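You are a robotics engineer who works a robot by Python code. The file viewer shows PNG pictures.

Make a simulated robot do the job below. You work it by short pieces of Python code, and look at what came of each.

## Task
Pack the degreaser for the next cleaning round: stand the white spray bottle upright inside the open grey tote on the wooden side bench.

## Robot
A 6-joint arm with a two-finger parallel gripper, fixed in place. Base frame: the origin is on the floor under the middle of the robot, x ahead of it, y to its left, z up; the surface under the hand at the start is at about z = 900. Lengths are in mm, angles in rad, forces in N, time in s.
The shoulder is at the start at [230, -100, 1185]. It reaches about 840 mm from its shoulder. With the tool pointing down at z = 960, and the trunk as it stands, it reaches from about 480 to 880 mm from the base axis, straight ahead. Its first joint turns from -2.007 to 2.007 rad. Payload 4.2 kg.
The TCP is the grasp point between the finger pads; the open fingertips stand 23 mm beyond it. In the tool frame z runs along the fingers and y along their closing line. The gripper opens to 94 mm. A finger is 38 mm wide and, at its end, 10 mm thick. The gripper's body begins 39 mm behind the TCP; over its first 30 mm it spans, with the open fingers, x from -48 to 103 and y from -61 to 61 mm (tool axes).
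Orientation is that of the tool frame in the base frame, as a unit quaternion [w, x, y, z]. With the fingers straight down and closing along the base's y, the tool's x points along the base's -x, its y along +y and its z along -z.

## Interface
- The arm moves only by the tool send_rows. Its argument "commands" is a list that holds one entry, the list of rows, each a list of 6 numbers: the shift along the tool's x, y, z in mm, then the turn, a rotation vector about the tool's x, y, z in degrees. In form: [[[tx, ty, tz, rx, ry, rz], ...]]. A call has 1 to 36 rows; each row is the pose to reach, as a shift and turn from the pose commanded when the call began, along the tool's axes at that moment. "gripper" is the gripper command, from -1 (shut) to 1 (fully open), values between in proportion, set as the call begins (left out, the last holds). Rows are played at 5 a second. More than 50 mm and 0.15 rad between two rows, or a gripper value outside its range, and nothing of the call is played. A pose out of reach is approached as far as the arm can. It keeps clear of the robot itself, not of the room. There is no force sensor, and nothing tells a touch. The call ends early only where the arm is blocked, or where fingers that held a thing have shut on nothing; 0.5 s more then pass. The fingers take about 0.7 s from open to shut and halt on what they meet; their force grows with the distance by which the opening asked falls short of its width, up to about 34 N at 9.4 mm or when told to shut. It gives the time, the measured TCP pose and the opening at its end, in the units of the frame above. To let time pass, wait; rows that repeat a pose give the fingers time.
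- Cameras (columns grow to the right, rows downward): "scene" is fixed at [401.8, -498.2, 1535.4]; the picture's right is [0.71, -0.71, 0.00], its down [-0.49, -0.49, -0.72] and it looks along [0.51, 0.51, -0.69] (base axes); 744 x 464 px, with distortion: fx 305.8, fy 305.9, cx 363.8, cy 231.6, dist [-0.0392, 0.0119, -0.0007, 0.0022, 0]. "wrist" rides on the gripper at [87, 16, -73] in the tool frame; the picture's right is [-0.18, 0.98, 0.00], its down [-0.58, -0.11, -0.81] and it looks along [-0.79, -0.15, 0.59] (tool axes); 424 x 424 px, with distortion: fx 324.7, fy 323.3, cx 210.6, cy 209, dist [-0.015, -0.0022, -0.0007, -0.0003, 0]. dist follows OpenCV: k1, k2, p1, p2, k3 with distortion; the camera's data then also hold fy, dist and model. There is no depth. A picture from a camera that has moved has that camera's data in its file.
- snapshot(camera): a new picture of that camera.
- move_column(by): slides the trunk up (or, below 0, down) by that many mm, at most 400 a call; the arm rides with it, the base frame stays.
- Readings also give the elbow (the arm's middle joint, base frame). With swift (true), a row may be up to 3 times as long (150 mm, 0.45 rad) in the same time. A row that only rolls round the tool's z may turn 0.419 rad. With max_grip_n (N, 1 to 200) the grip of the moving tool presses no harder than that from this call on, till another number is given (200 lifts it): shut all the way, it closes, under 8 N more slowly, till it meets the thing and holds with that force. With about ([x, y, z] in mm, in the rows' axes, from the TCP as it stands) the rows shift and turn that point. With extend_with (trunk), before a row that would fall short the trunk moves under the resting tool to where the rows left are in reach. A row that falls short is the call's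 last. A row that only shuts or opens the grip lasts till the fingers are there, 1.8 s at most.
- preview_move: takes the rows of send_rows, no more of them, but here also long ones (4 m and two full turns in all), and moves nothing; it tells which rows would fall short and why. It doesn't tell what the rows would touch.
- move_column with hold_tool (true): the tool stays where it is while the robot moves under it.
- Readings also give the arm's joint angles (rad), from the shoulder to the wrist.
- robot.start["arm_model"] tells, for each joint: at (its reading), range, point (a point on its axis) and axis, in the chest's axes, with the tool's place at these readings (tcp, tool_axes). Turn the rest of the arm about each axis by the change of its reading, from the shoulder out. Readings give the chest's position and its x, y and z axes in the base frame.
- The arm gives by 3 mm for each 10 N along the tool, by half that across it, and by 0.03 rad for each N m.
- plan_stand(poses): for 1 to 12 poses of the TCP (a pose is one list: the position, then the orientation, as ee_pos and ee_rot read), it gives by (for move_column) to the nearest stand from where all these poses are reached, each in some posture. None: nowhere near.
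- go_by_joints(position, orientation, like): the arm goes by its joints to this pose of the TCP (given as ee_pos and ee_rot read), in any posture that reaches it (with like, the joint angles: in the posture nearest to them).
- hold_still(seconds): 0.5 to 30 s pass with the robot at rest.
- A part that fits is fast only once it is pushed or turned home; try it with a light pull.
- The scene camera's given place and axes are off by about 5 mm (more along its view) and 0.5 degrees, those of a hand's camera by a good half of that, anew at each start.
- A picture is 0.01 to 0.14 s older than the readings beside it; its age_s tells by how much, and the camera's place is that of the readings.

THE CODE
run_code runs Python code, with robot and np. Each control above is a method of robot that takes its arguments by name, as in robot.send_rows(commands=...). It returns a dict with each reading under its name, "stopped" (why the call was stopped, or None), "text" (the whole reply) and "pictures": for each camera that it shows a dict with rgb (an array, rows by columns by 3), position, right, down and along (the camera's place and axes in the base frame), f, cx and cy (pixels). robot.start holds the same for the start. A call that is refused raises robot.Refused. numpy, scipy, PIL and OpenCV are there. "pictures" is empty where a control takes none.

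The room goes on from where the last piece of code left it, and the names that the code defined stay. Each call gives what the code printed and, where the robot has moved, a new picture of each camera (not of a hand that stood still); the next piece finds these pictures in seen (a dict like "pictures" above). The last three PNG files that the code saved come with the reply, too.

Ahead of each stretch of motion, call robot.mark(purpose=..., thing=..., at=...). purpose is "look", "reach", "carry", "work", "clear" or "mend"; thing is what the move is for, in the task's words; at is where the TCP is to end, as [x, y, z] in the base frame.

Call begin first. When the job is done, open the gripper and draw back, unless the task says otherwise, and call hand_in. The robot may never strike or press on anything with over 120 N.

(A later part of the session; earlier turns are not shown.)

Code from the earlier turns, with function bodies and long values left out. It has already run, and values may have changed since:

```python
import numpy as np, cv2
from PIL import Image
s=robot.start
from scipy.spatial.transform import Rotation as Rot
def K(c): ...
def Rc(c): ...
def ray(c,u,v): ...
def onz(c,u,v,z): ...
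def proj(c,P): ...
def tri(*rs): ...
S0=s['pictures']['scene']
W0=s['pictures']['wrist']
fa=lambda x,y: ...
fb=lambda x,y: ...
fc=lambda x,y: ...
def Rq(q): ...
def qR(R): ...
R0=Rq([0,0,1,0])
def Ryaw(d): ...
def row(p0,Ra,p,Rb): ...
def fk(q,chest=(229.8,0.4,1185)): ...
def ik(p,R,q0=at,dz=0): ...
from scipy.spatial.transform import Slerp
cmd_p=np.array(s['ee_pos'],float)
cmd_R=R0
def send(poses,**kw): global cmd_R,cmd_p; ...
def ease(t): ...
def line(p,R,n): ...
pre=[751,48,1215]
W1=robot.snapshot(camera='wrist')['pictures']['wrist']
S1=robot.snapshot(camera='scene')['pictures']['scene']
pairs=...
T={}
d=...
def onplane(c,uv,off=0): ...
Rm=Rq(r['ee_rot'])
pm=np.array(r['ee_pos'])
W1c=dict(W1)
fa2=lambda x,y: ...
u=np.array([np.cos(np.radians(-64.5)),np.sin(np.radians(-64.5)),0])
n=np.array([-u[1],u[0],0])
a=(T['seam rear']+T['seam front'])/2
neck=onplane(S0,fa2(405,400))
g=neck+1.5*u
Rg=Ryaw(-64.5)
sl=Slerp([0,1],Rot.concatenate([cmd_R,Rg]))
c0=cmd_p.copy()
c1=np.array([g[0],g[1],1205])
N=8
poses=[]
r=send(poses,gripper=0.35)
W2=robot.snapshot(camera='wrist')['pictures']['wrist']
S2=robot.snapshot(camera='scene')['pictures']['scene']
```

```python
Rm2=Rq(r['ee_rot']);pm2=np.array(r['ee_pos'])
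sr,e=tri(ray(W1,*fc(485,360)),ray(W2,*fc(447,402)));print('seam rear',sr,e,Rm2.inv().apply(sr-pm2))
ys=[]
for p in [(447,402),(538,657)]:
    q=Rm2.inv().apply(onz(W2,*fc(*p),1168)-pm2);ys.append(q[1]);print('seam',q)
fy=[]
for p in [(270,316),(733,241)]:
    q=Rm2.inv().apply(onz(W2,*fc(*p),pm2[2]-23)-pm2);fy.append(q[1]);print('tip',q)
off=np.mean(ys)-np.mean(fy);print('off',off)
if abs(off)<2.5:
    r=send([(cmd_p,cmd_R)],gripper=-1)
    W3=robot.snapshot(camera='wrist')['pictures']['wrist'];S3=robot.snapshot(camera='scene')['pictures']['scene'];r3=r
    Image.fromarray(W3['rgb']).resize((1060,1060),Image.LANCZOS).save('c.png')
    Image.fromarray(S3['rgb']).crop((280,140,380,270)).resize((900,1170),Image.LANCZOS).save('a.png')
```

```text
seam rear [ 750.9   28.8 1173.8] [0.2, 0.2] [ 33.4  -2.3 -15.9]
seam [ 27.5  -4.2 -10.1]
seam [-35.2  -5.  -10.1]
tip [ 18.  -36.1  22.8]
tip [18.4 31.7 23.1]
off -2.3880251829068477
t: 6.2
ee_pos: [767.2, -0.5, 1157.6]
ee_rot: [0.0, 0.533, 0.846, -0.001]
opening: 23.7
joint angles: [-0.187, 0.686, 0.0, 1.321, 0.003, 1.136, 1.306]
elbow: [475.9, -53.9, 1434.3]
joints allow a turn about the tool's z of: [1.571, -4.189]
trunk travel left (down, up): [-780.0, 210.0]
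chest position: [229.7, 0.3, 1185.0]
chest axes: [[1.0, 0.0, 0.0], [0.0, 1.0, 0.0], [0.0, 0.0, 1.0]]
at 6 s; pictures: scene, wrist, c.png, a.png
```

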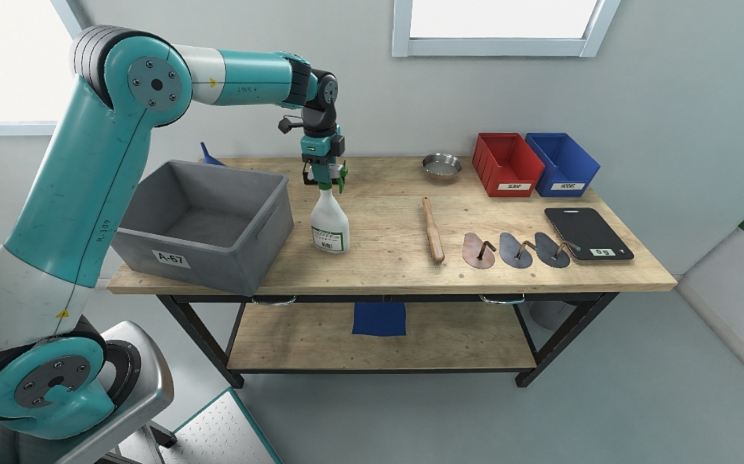

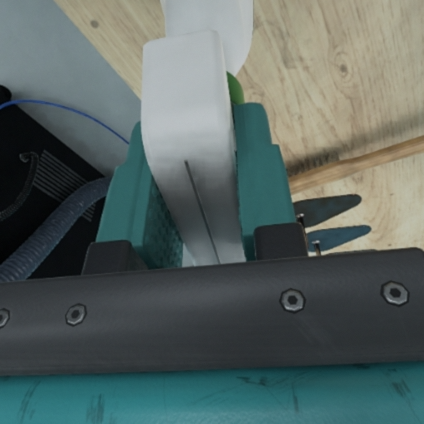

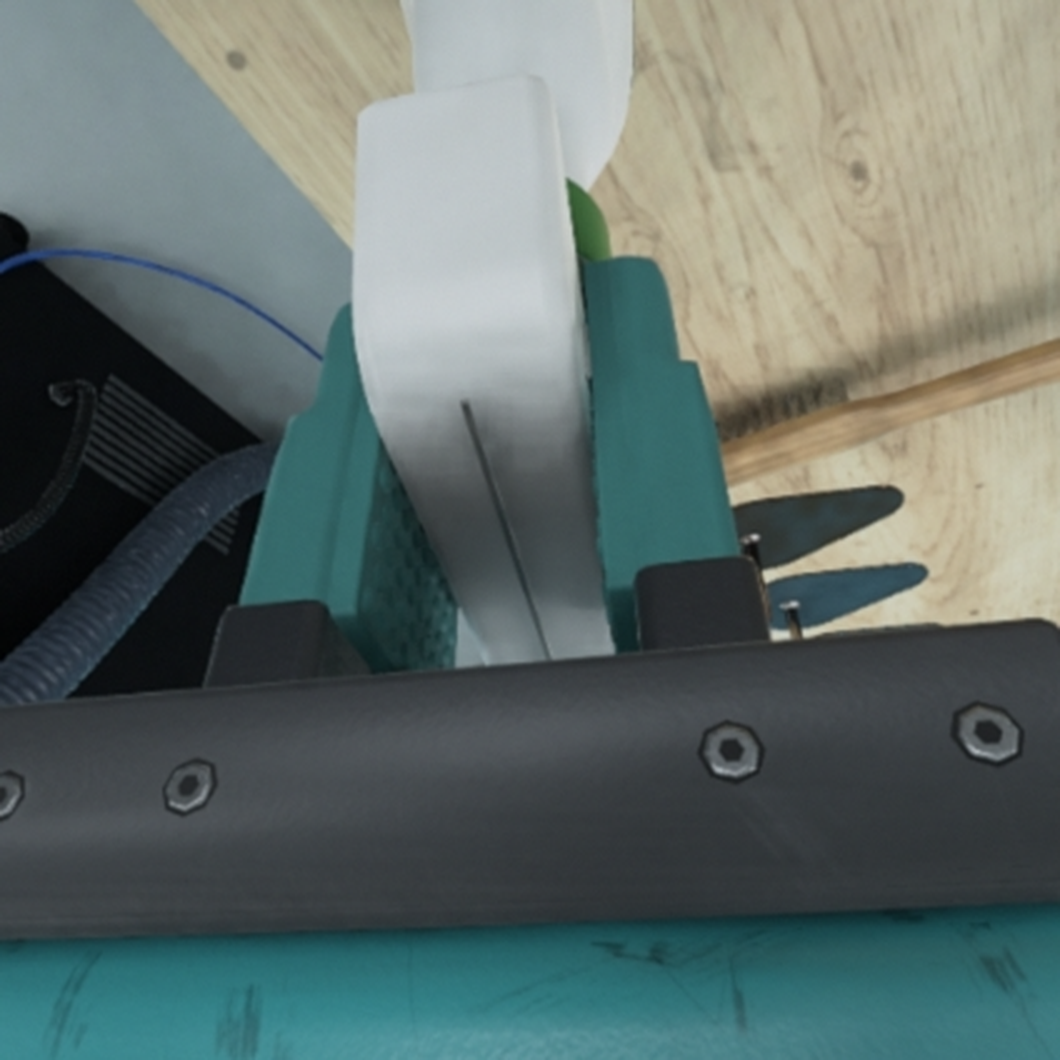

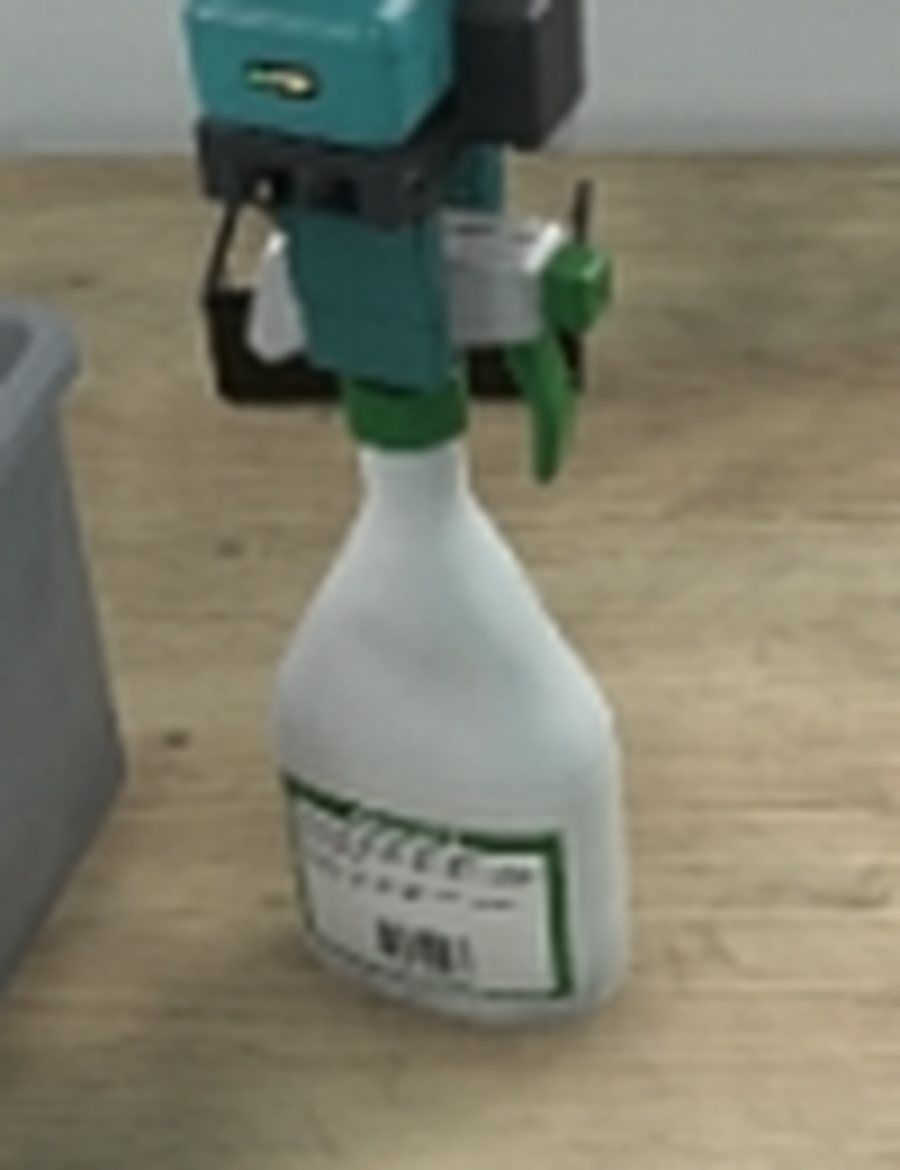

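```python
tgt=np.array([556,250,1185.])
print('base in scene',(proj(S0,[556,250,905])[0]+.5-[70,120])*4.5)
top=1378.;st=cmd_p.copy()
h=tgt-st;h[2]=0;L=np.linalg.norm(h);h/=L;Z=np.array([0,0,1.])
r1,r2=60.,85.
pts=[st+Z*t for t in np.linspace(0,top-r1-st[2],60)]
b0=np.array([st[0],st[1],0])
pts+=[b0+h*r1*(1-np.cos(t))+Z*(top-r1+r1*np.sin(t)) for t in np.linspace(0,np.pi/2,40)[1:]]
pts+=[b0+h*t+Z*top for t in np.linspace(r1,L-r2,60)[1:]]
pts+=[b0+h*(L-r2+r2*np.sin(t))+Z*(top-r2+r2*np.cos(t)) for t in np.linspace(0,np.pi/2,40)[1:]]
pts+=[b0+h*L+Z*t for t in np.linspace(top-r2,tgt[2],40)[1:]]
pts=np.array(pts);sa=np.r_[0,np.cumsum(np.linalg.norm(np.diff(pts,axis=0),axis=1))]
N=34;v=np.minimum(1,np.minimum((np.arange(N)+.5)/5,(N-np.arange(N)-.5)/6));ss=np.cumsum(v)/v.sum()*sa[-1]
path=np.array([np.interp(ss,sa,pts[:,i]) for i in range(3)]).T
nw=np.array([.531,-.848]);cl=[]
for p in path:
    dw=(p[:2]-[745,153])@nw-7
    cl.append(np.hypot(max(0,abs(dw)-55-9),max(0,p[2]-258-1076)))
print('min clearance',min(cl),'max step',np.diff(ss).max())
poses=[(p,Rg) for p in path]
pv=robot.preview_move(commands=[[row(cmd_p,cmd_R,p,R) for p,R in poses]])['text'];print(pv)
if 'every row is in reach' in pv and min(cl)>30:
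    robot.mark(purpose='carry',thing='white spray bottle',at=[556,250,1162])
    r=send(poses);r4=r
    W4=robot.snapshot(camera='wrist')['pictures']['wrist'];S4=robot.snapshot(camera='scene')['pictures']['scene']
    Image.fromarray(W4['rgb']).resize((1060,1060),Image.LANCZOS).save('c.png')
    Image.fromarray(S4['rgb']).crop((70,100,330,310)).resize((1300,1050),Image.LANCZOS).save('a.png')
```

```text
base in scene [686.1 530.3]
min clearance 44.0 max step 23.712680673218927
every row is in reach
t: 13.3
ee_pos: [557.7, 249.3, 1186.0]
ee_rot: [0.001, 0.533, 0.846, -0.001]
opening: 23.7
joint angles: [-0.822, 0.466, 0.0, 1.611, 0.007, 1.065, 1.939]
elbow: [361.5, 37.9, 1481.3]
joints allow a turn about the tool's z of: [1.047, -4.887]
trunk travel left (down, up): [-780.0, 210.0]
chest position: [229.9, 0.4, 1184.9]
chest axes: [[1.0, 0.0, -0.0002], [0.0, 1.0, -0.0001], [0.0002, 0.0001, 1.0]]
at 13 s; pictures: scene, wrist, c.png, a.png
```

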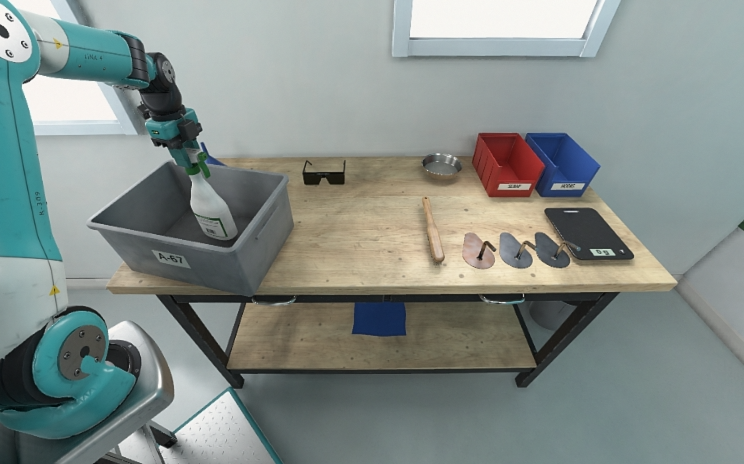

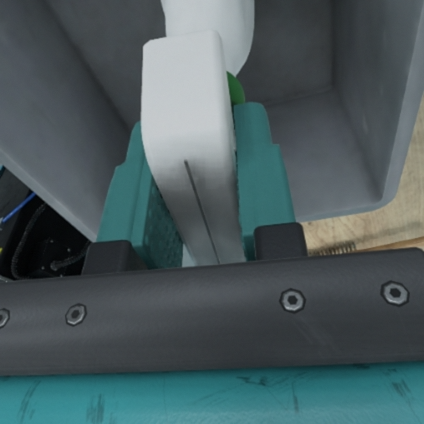

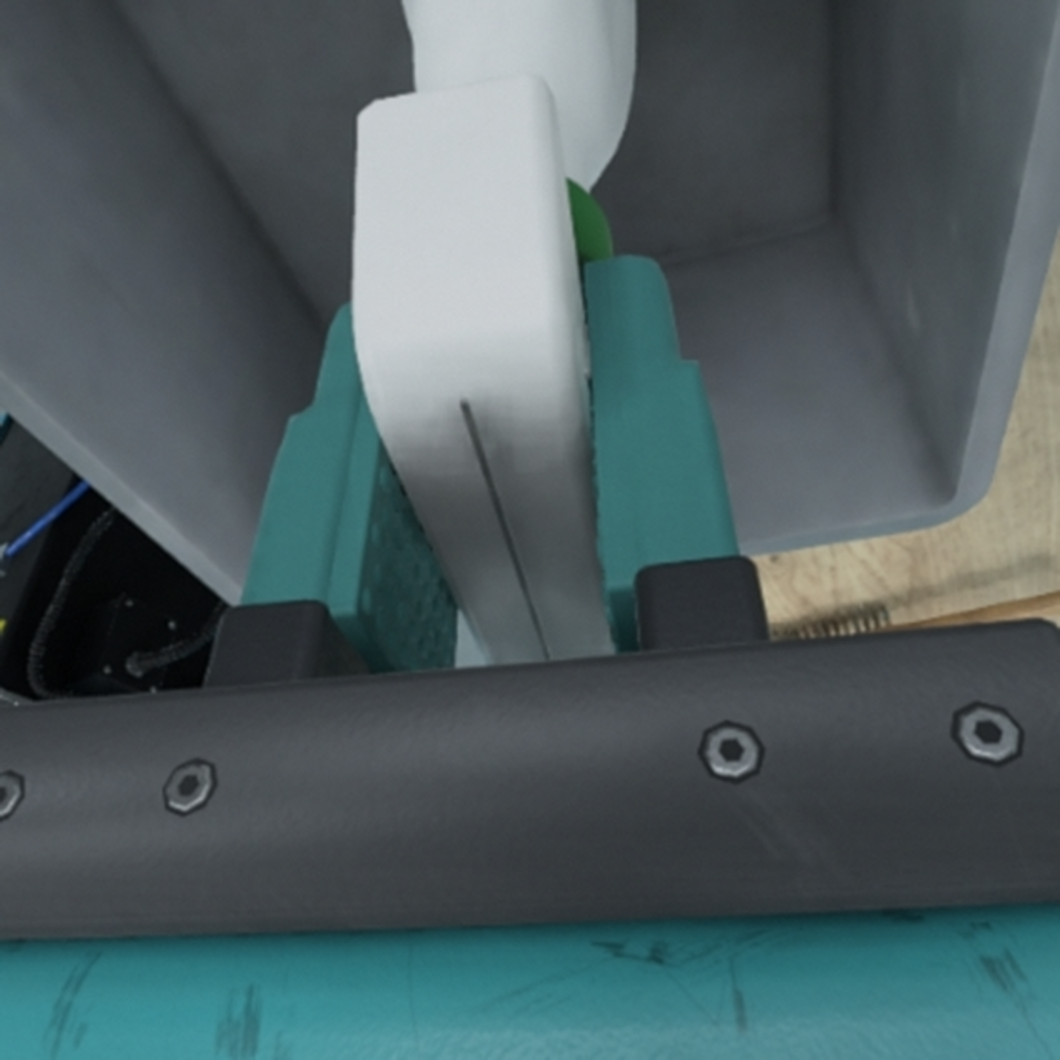

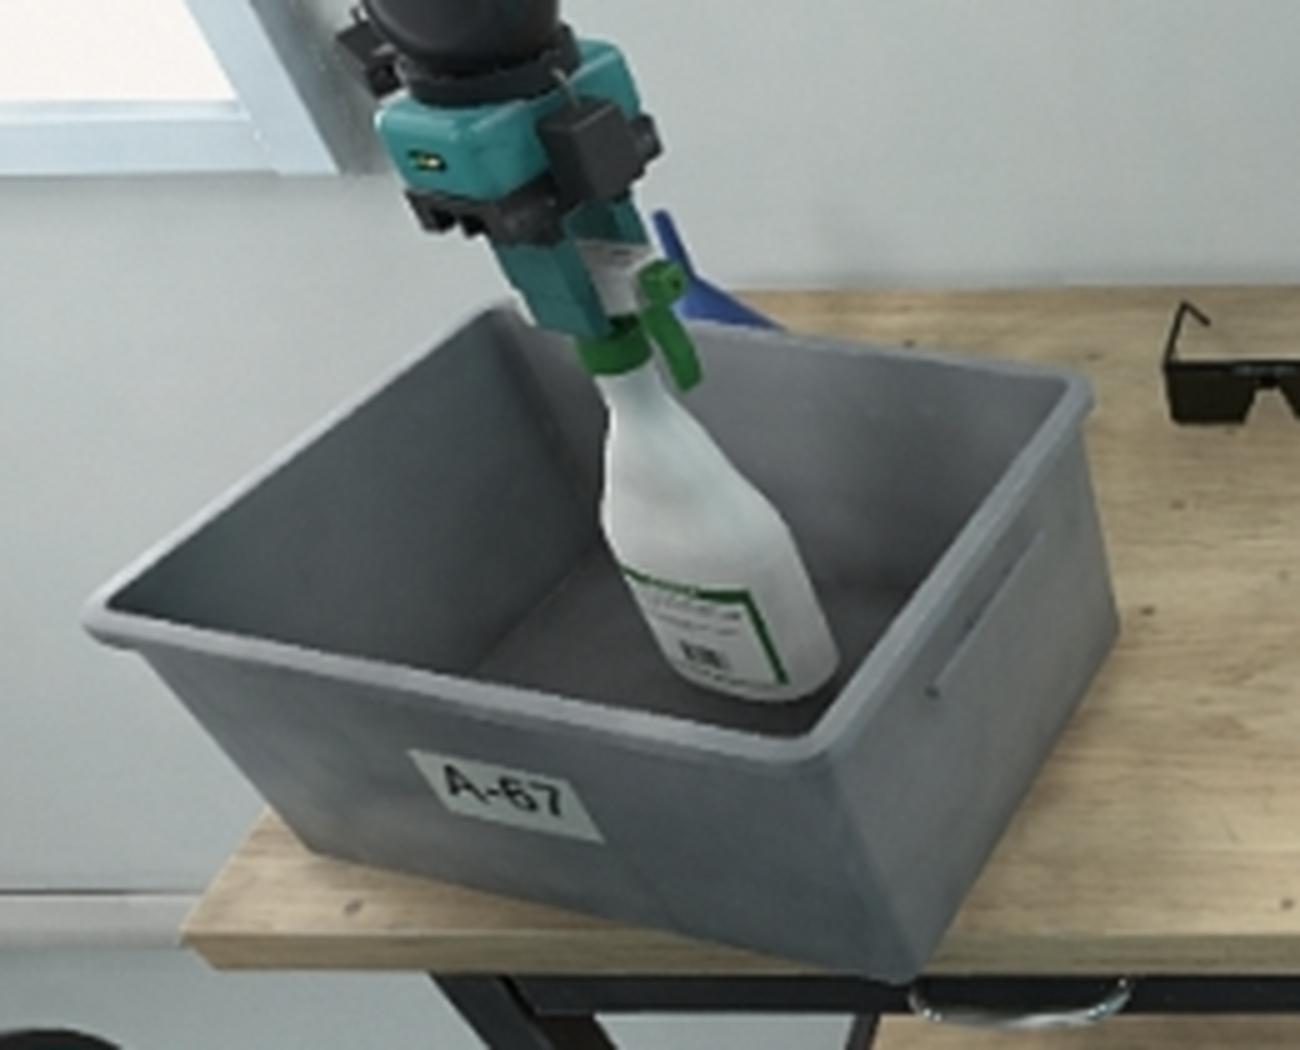

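```python
print('floor corner',tri(ray(W0,*fc(314,350)),ray(W4,*fc(833,217))))
r=send(line([556,250,1159],Rg,6));r5=r
W5=robot.snapshot(camera='wrist')['pictures']['wrist'];S5=robot.snapshot(camera='scene')['pictures']['scene']
Image.fromarray(W5['rgb']).resize((1060,1060),Image.LANCZOS).save('c.png')
Image.fromarray(S5['rgb']).crop((70,100,330,310)).resize((1300,1050),Image.LANCZOS).save('a.png')
```

```text
floor corner (array([742.2, 149.4, 897.7]), [1.1, 1.1])
t: 14.6
ee_pos: [557.9, 249.6, 1162.7]
ee_rot: [0.002, 0.533, 0.846, 0.002]
opening: 23.7
joint angles: [-0.82, 0.492, 0.0, 1.649, 0.007, 0.997, 1.939]
elbow: [363.2, 43.8, 1477.1]
joints allow a turn about the tool's z of: [1.047, -4.887]
trunk travel left (down, up): [-780.0, 210.0]
chest position: [229.7, 0.3, 1185.1]
chest axes: [[1.0, 0.0, 0.0], [0.0, 1.0, 0.0], [0.0, 0.0, 1.0]]
at 15 s; pictures: scene, wrist, c.png, a.png
```

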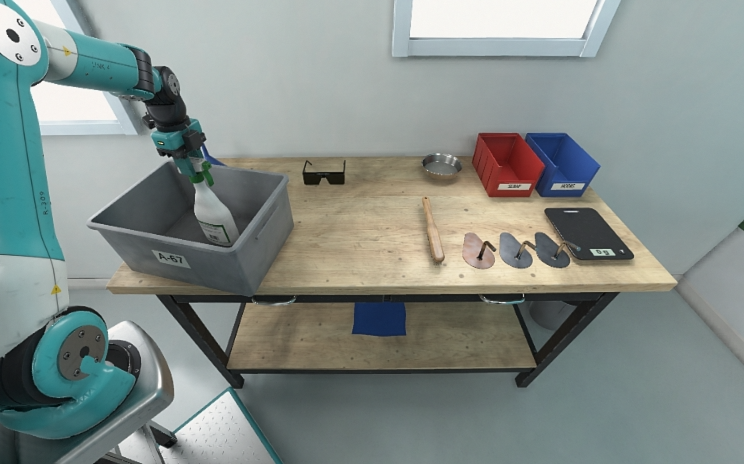

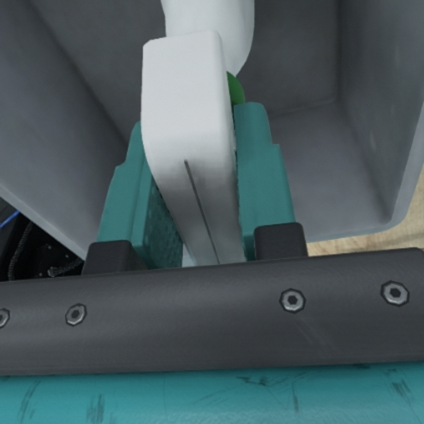

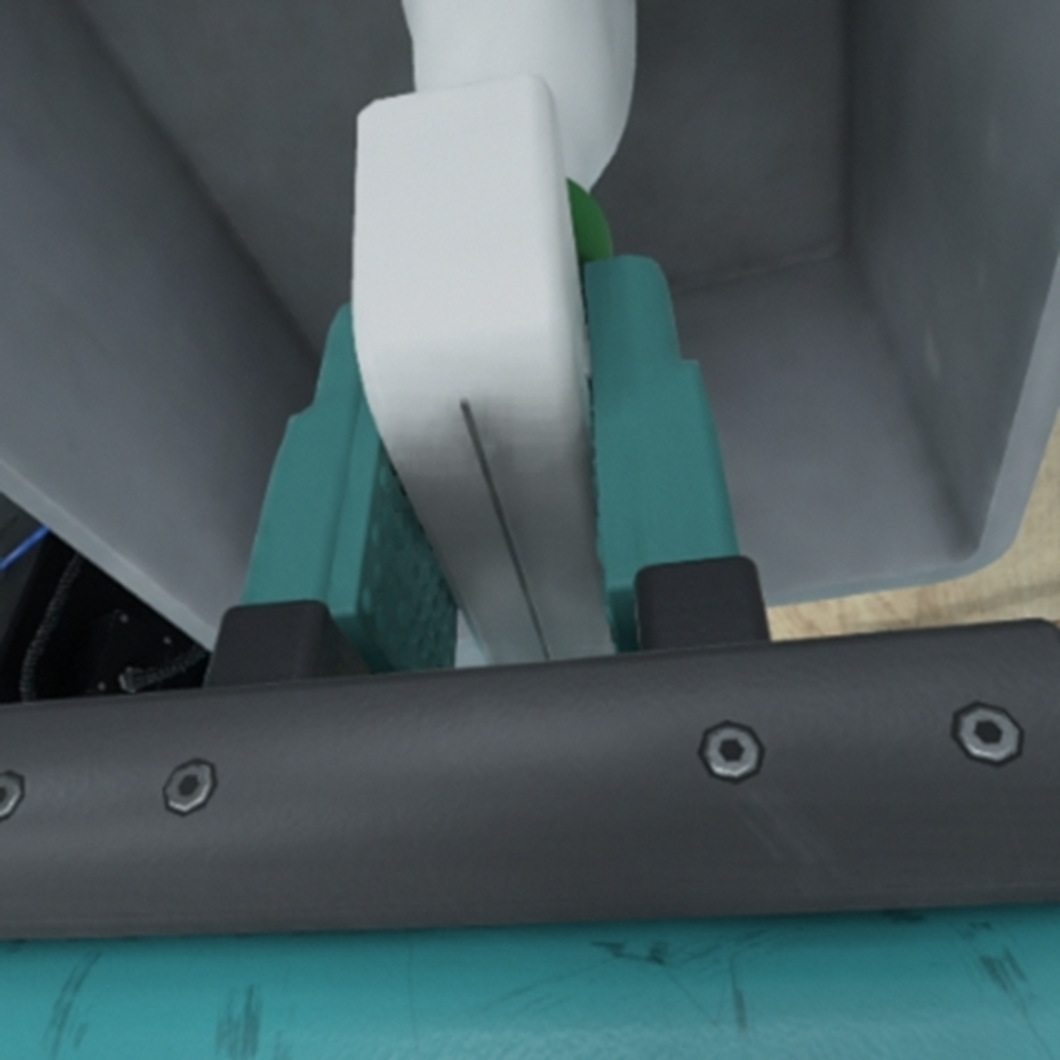

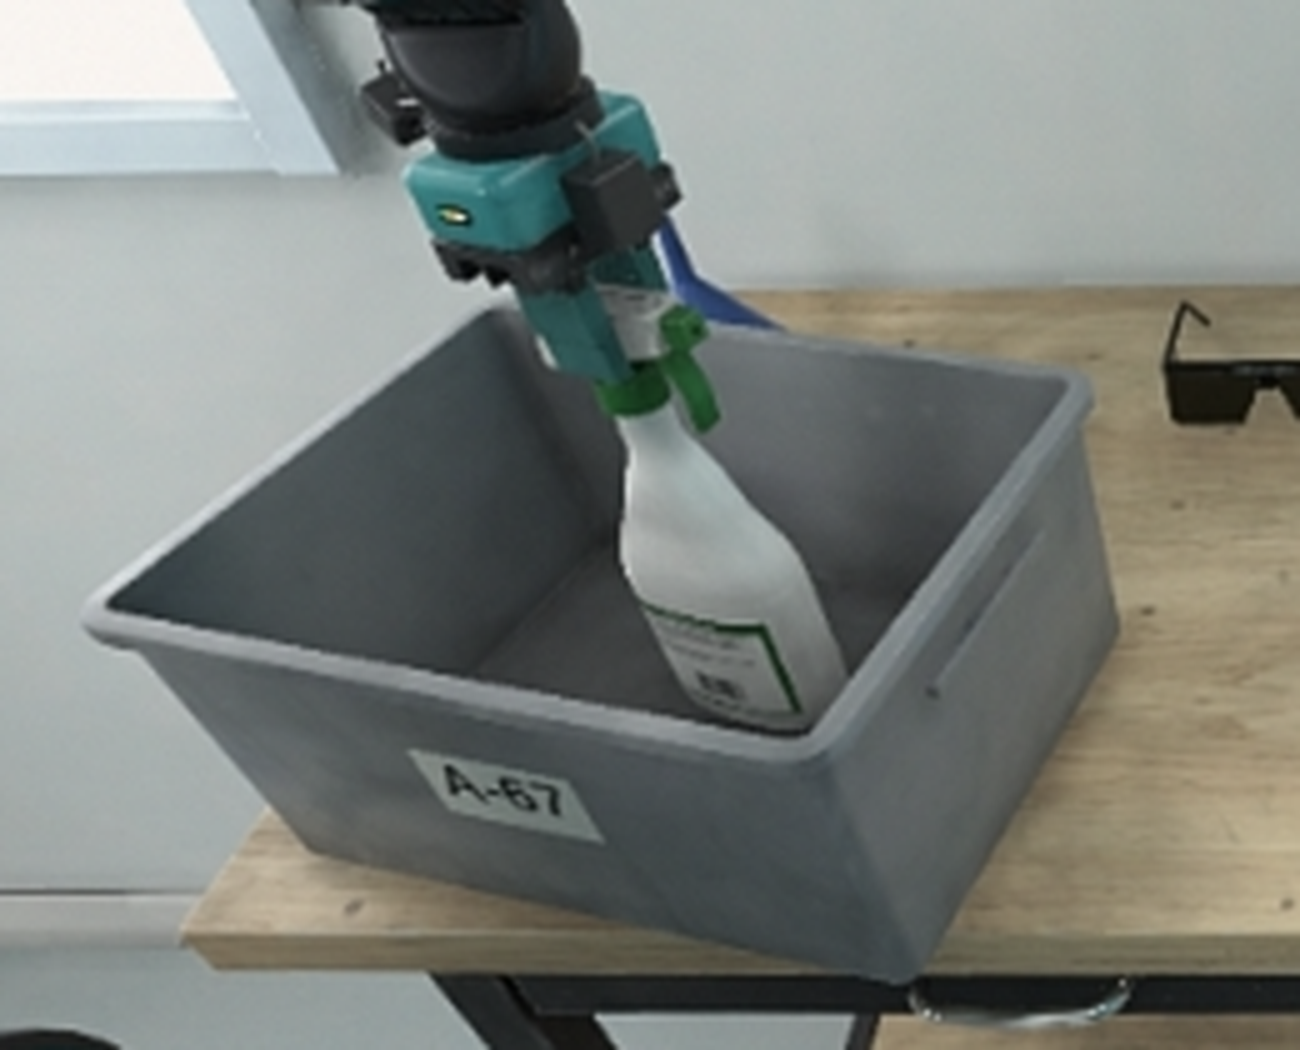

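```python
end=np.array([530,304,1295.])
robot.mark(purpose='clear',thing='white spray bottle',at=[float(x) for x in end])
r=send([(cmd_p,cmd_R)],gripper=1)
assert r['opening']>70
c0=cmd_p.copy();c1=np.array([c0[0],c0[1],1265]);N=9
poses=[((1-t)**2*c0+2*t*(1-t)*c1+t*t*end,Rg) for t in [ease(i/N) for i in range(1,N+1)]]
r=send(poses)
W6=robot.snapshot(camera='wrist')['pictures']['wrist'];S6=robot.snapshot(camera='scene')['pictures']['scene']
Image.fromarray(W6['rgb']).resize((1060,1060),Image.LANCZOS).save('c.png')
Image.fromarray(S6['rgb']).crop((70,100,330,310)).resize((1300,1050),Image.LANCZOS).save('a.png')
```

```text
t: 15.6
ee_pos: [556.7, 248.5, 1158.4]
ee_rot: [0.001, 0.533, 0.846, 0.0]
opening: 94.2
joint angles: [-0.82, 0.496, 0.0, 1.655, 0.005, 0.99, 1.939]
elbow: [364.0, 46.0, 1474.1]
joints allow a turn about the tool's z of: [1.047, -4.887]
trunk travel left (down, up): [-780.0, 210.0]
chest position: [229.8, 0.3, 1184.9]
chest axes: [[1.0, 0.0, 0.0], [0.0, 1.0, 0.0], [0.0, 0.0, 1.0]]
t: 17.8
ee_pos: [530.3, 303.8, 1294.9]
ee_rot: [0.001, 0.533, 0.846, 0.0]
opening: 94.2
joint angles: [-0.937, 0.468, 0.0, 1.248, 0.026, 1.426, 2.035]
elbow: [343.6, 53.8, 1481.4]
joints allow a turn about the tool's z of: [0.873, -5.061]
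trunk travel left (down, up): [-780.0, 210.0]
chest position: [229.8, 0.3, 1184.9]
chest axes: [[1.0, 0.0, 0.0], [0.0, 1.0, 0.0], [0.0, 0.0, 1.0]]
at 18 s; pictures: scene, wrist, c.png, a.png
```

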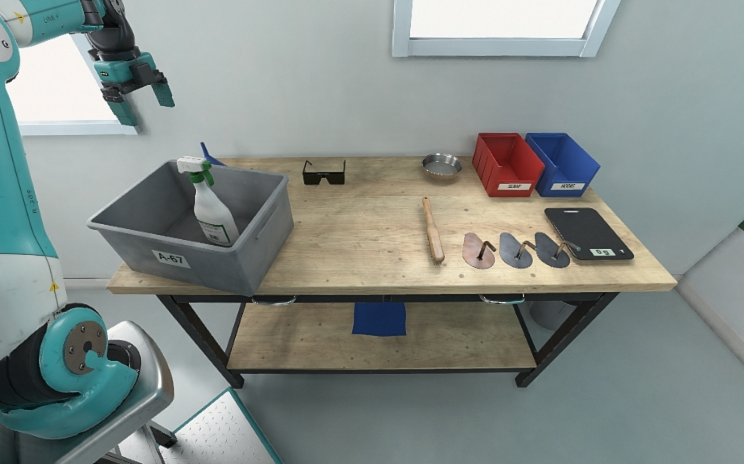

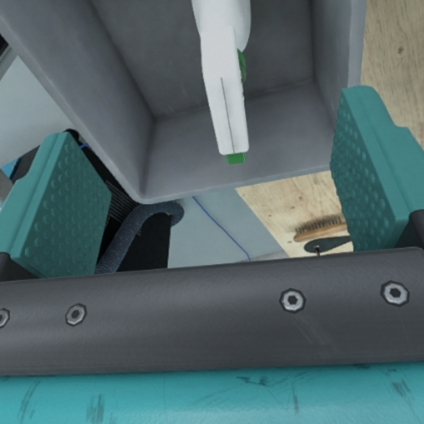

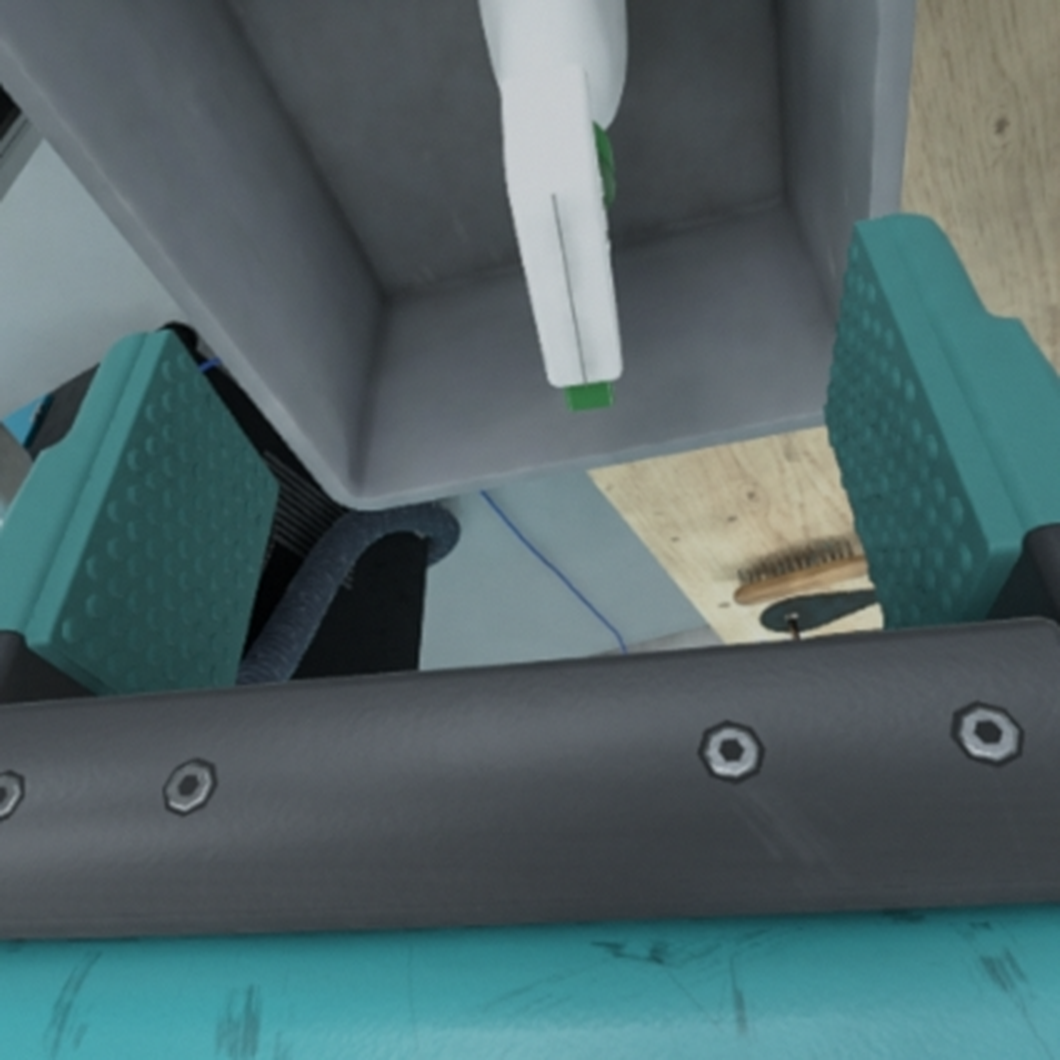

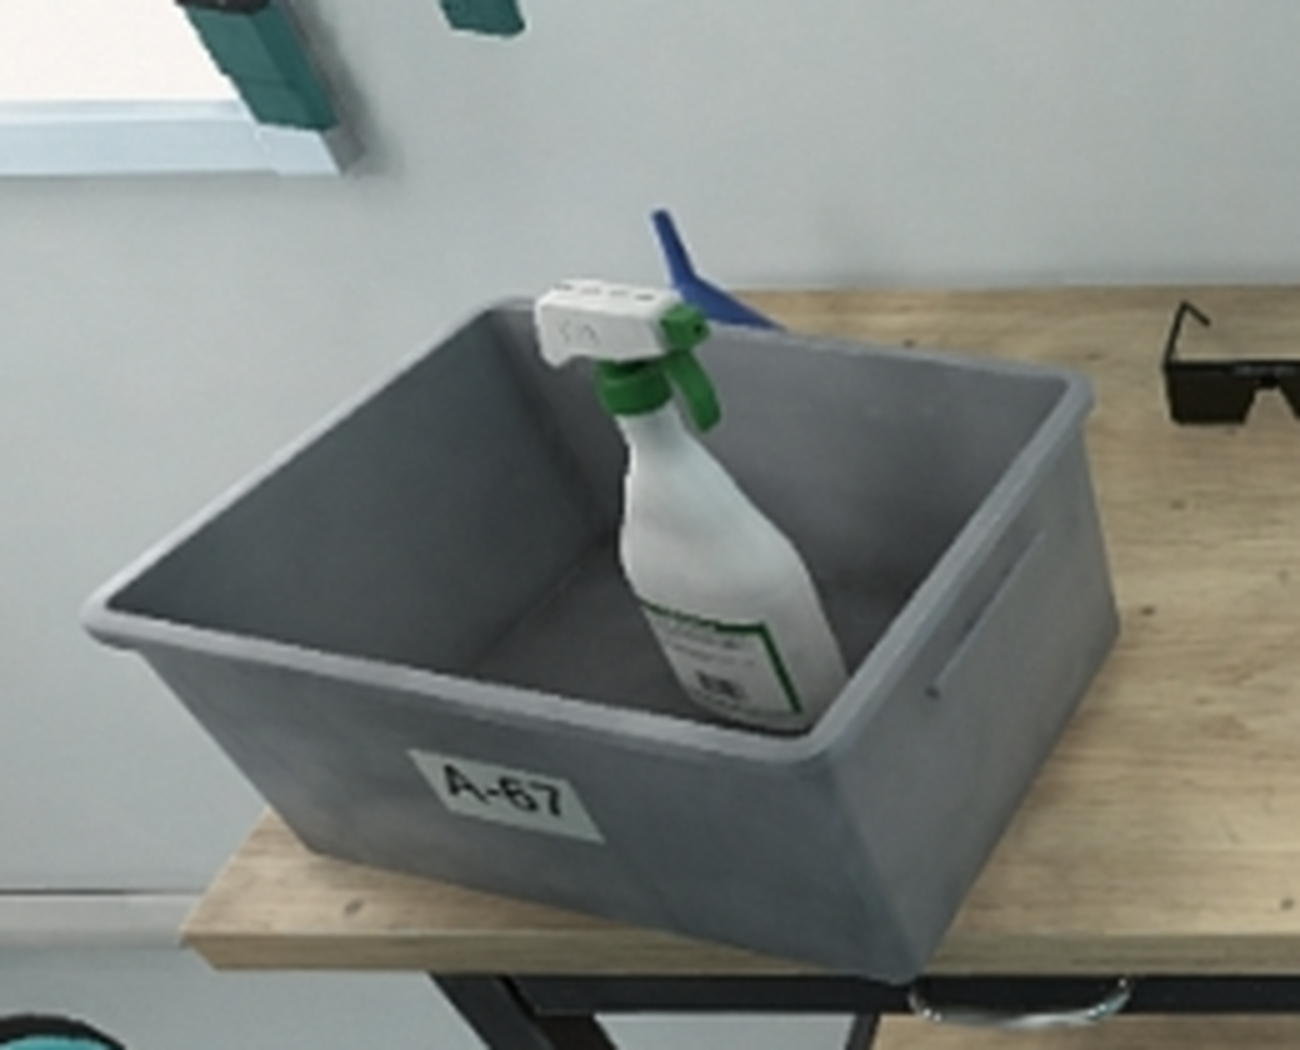

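Request:
hand_in()

```text
Handed in.
```

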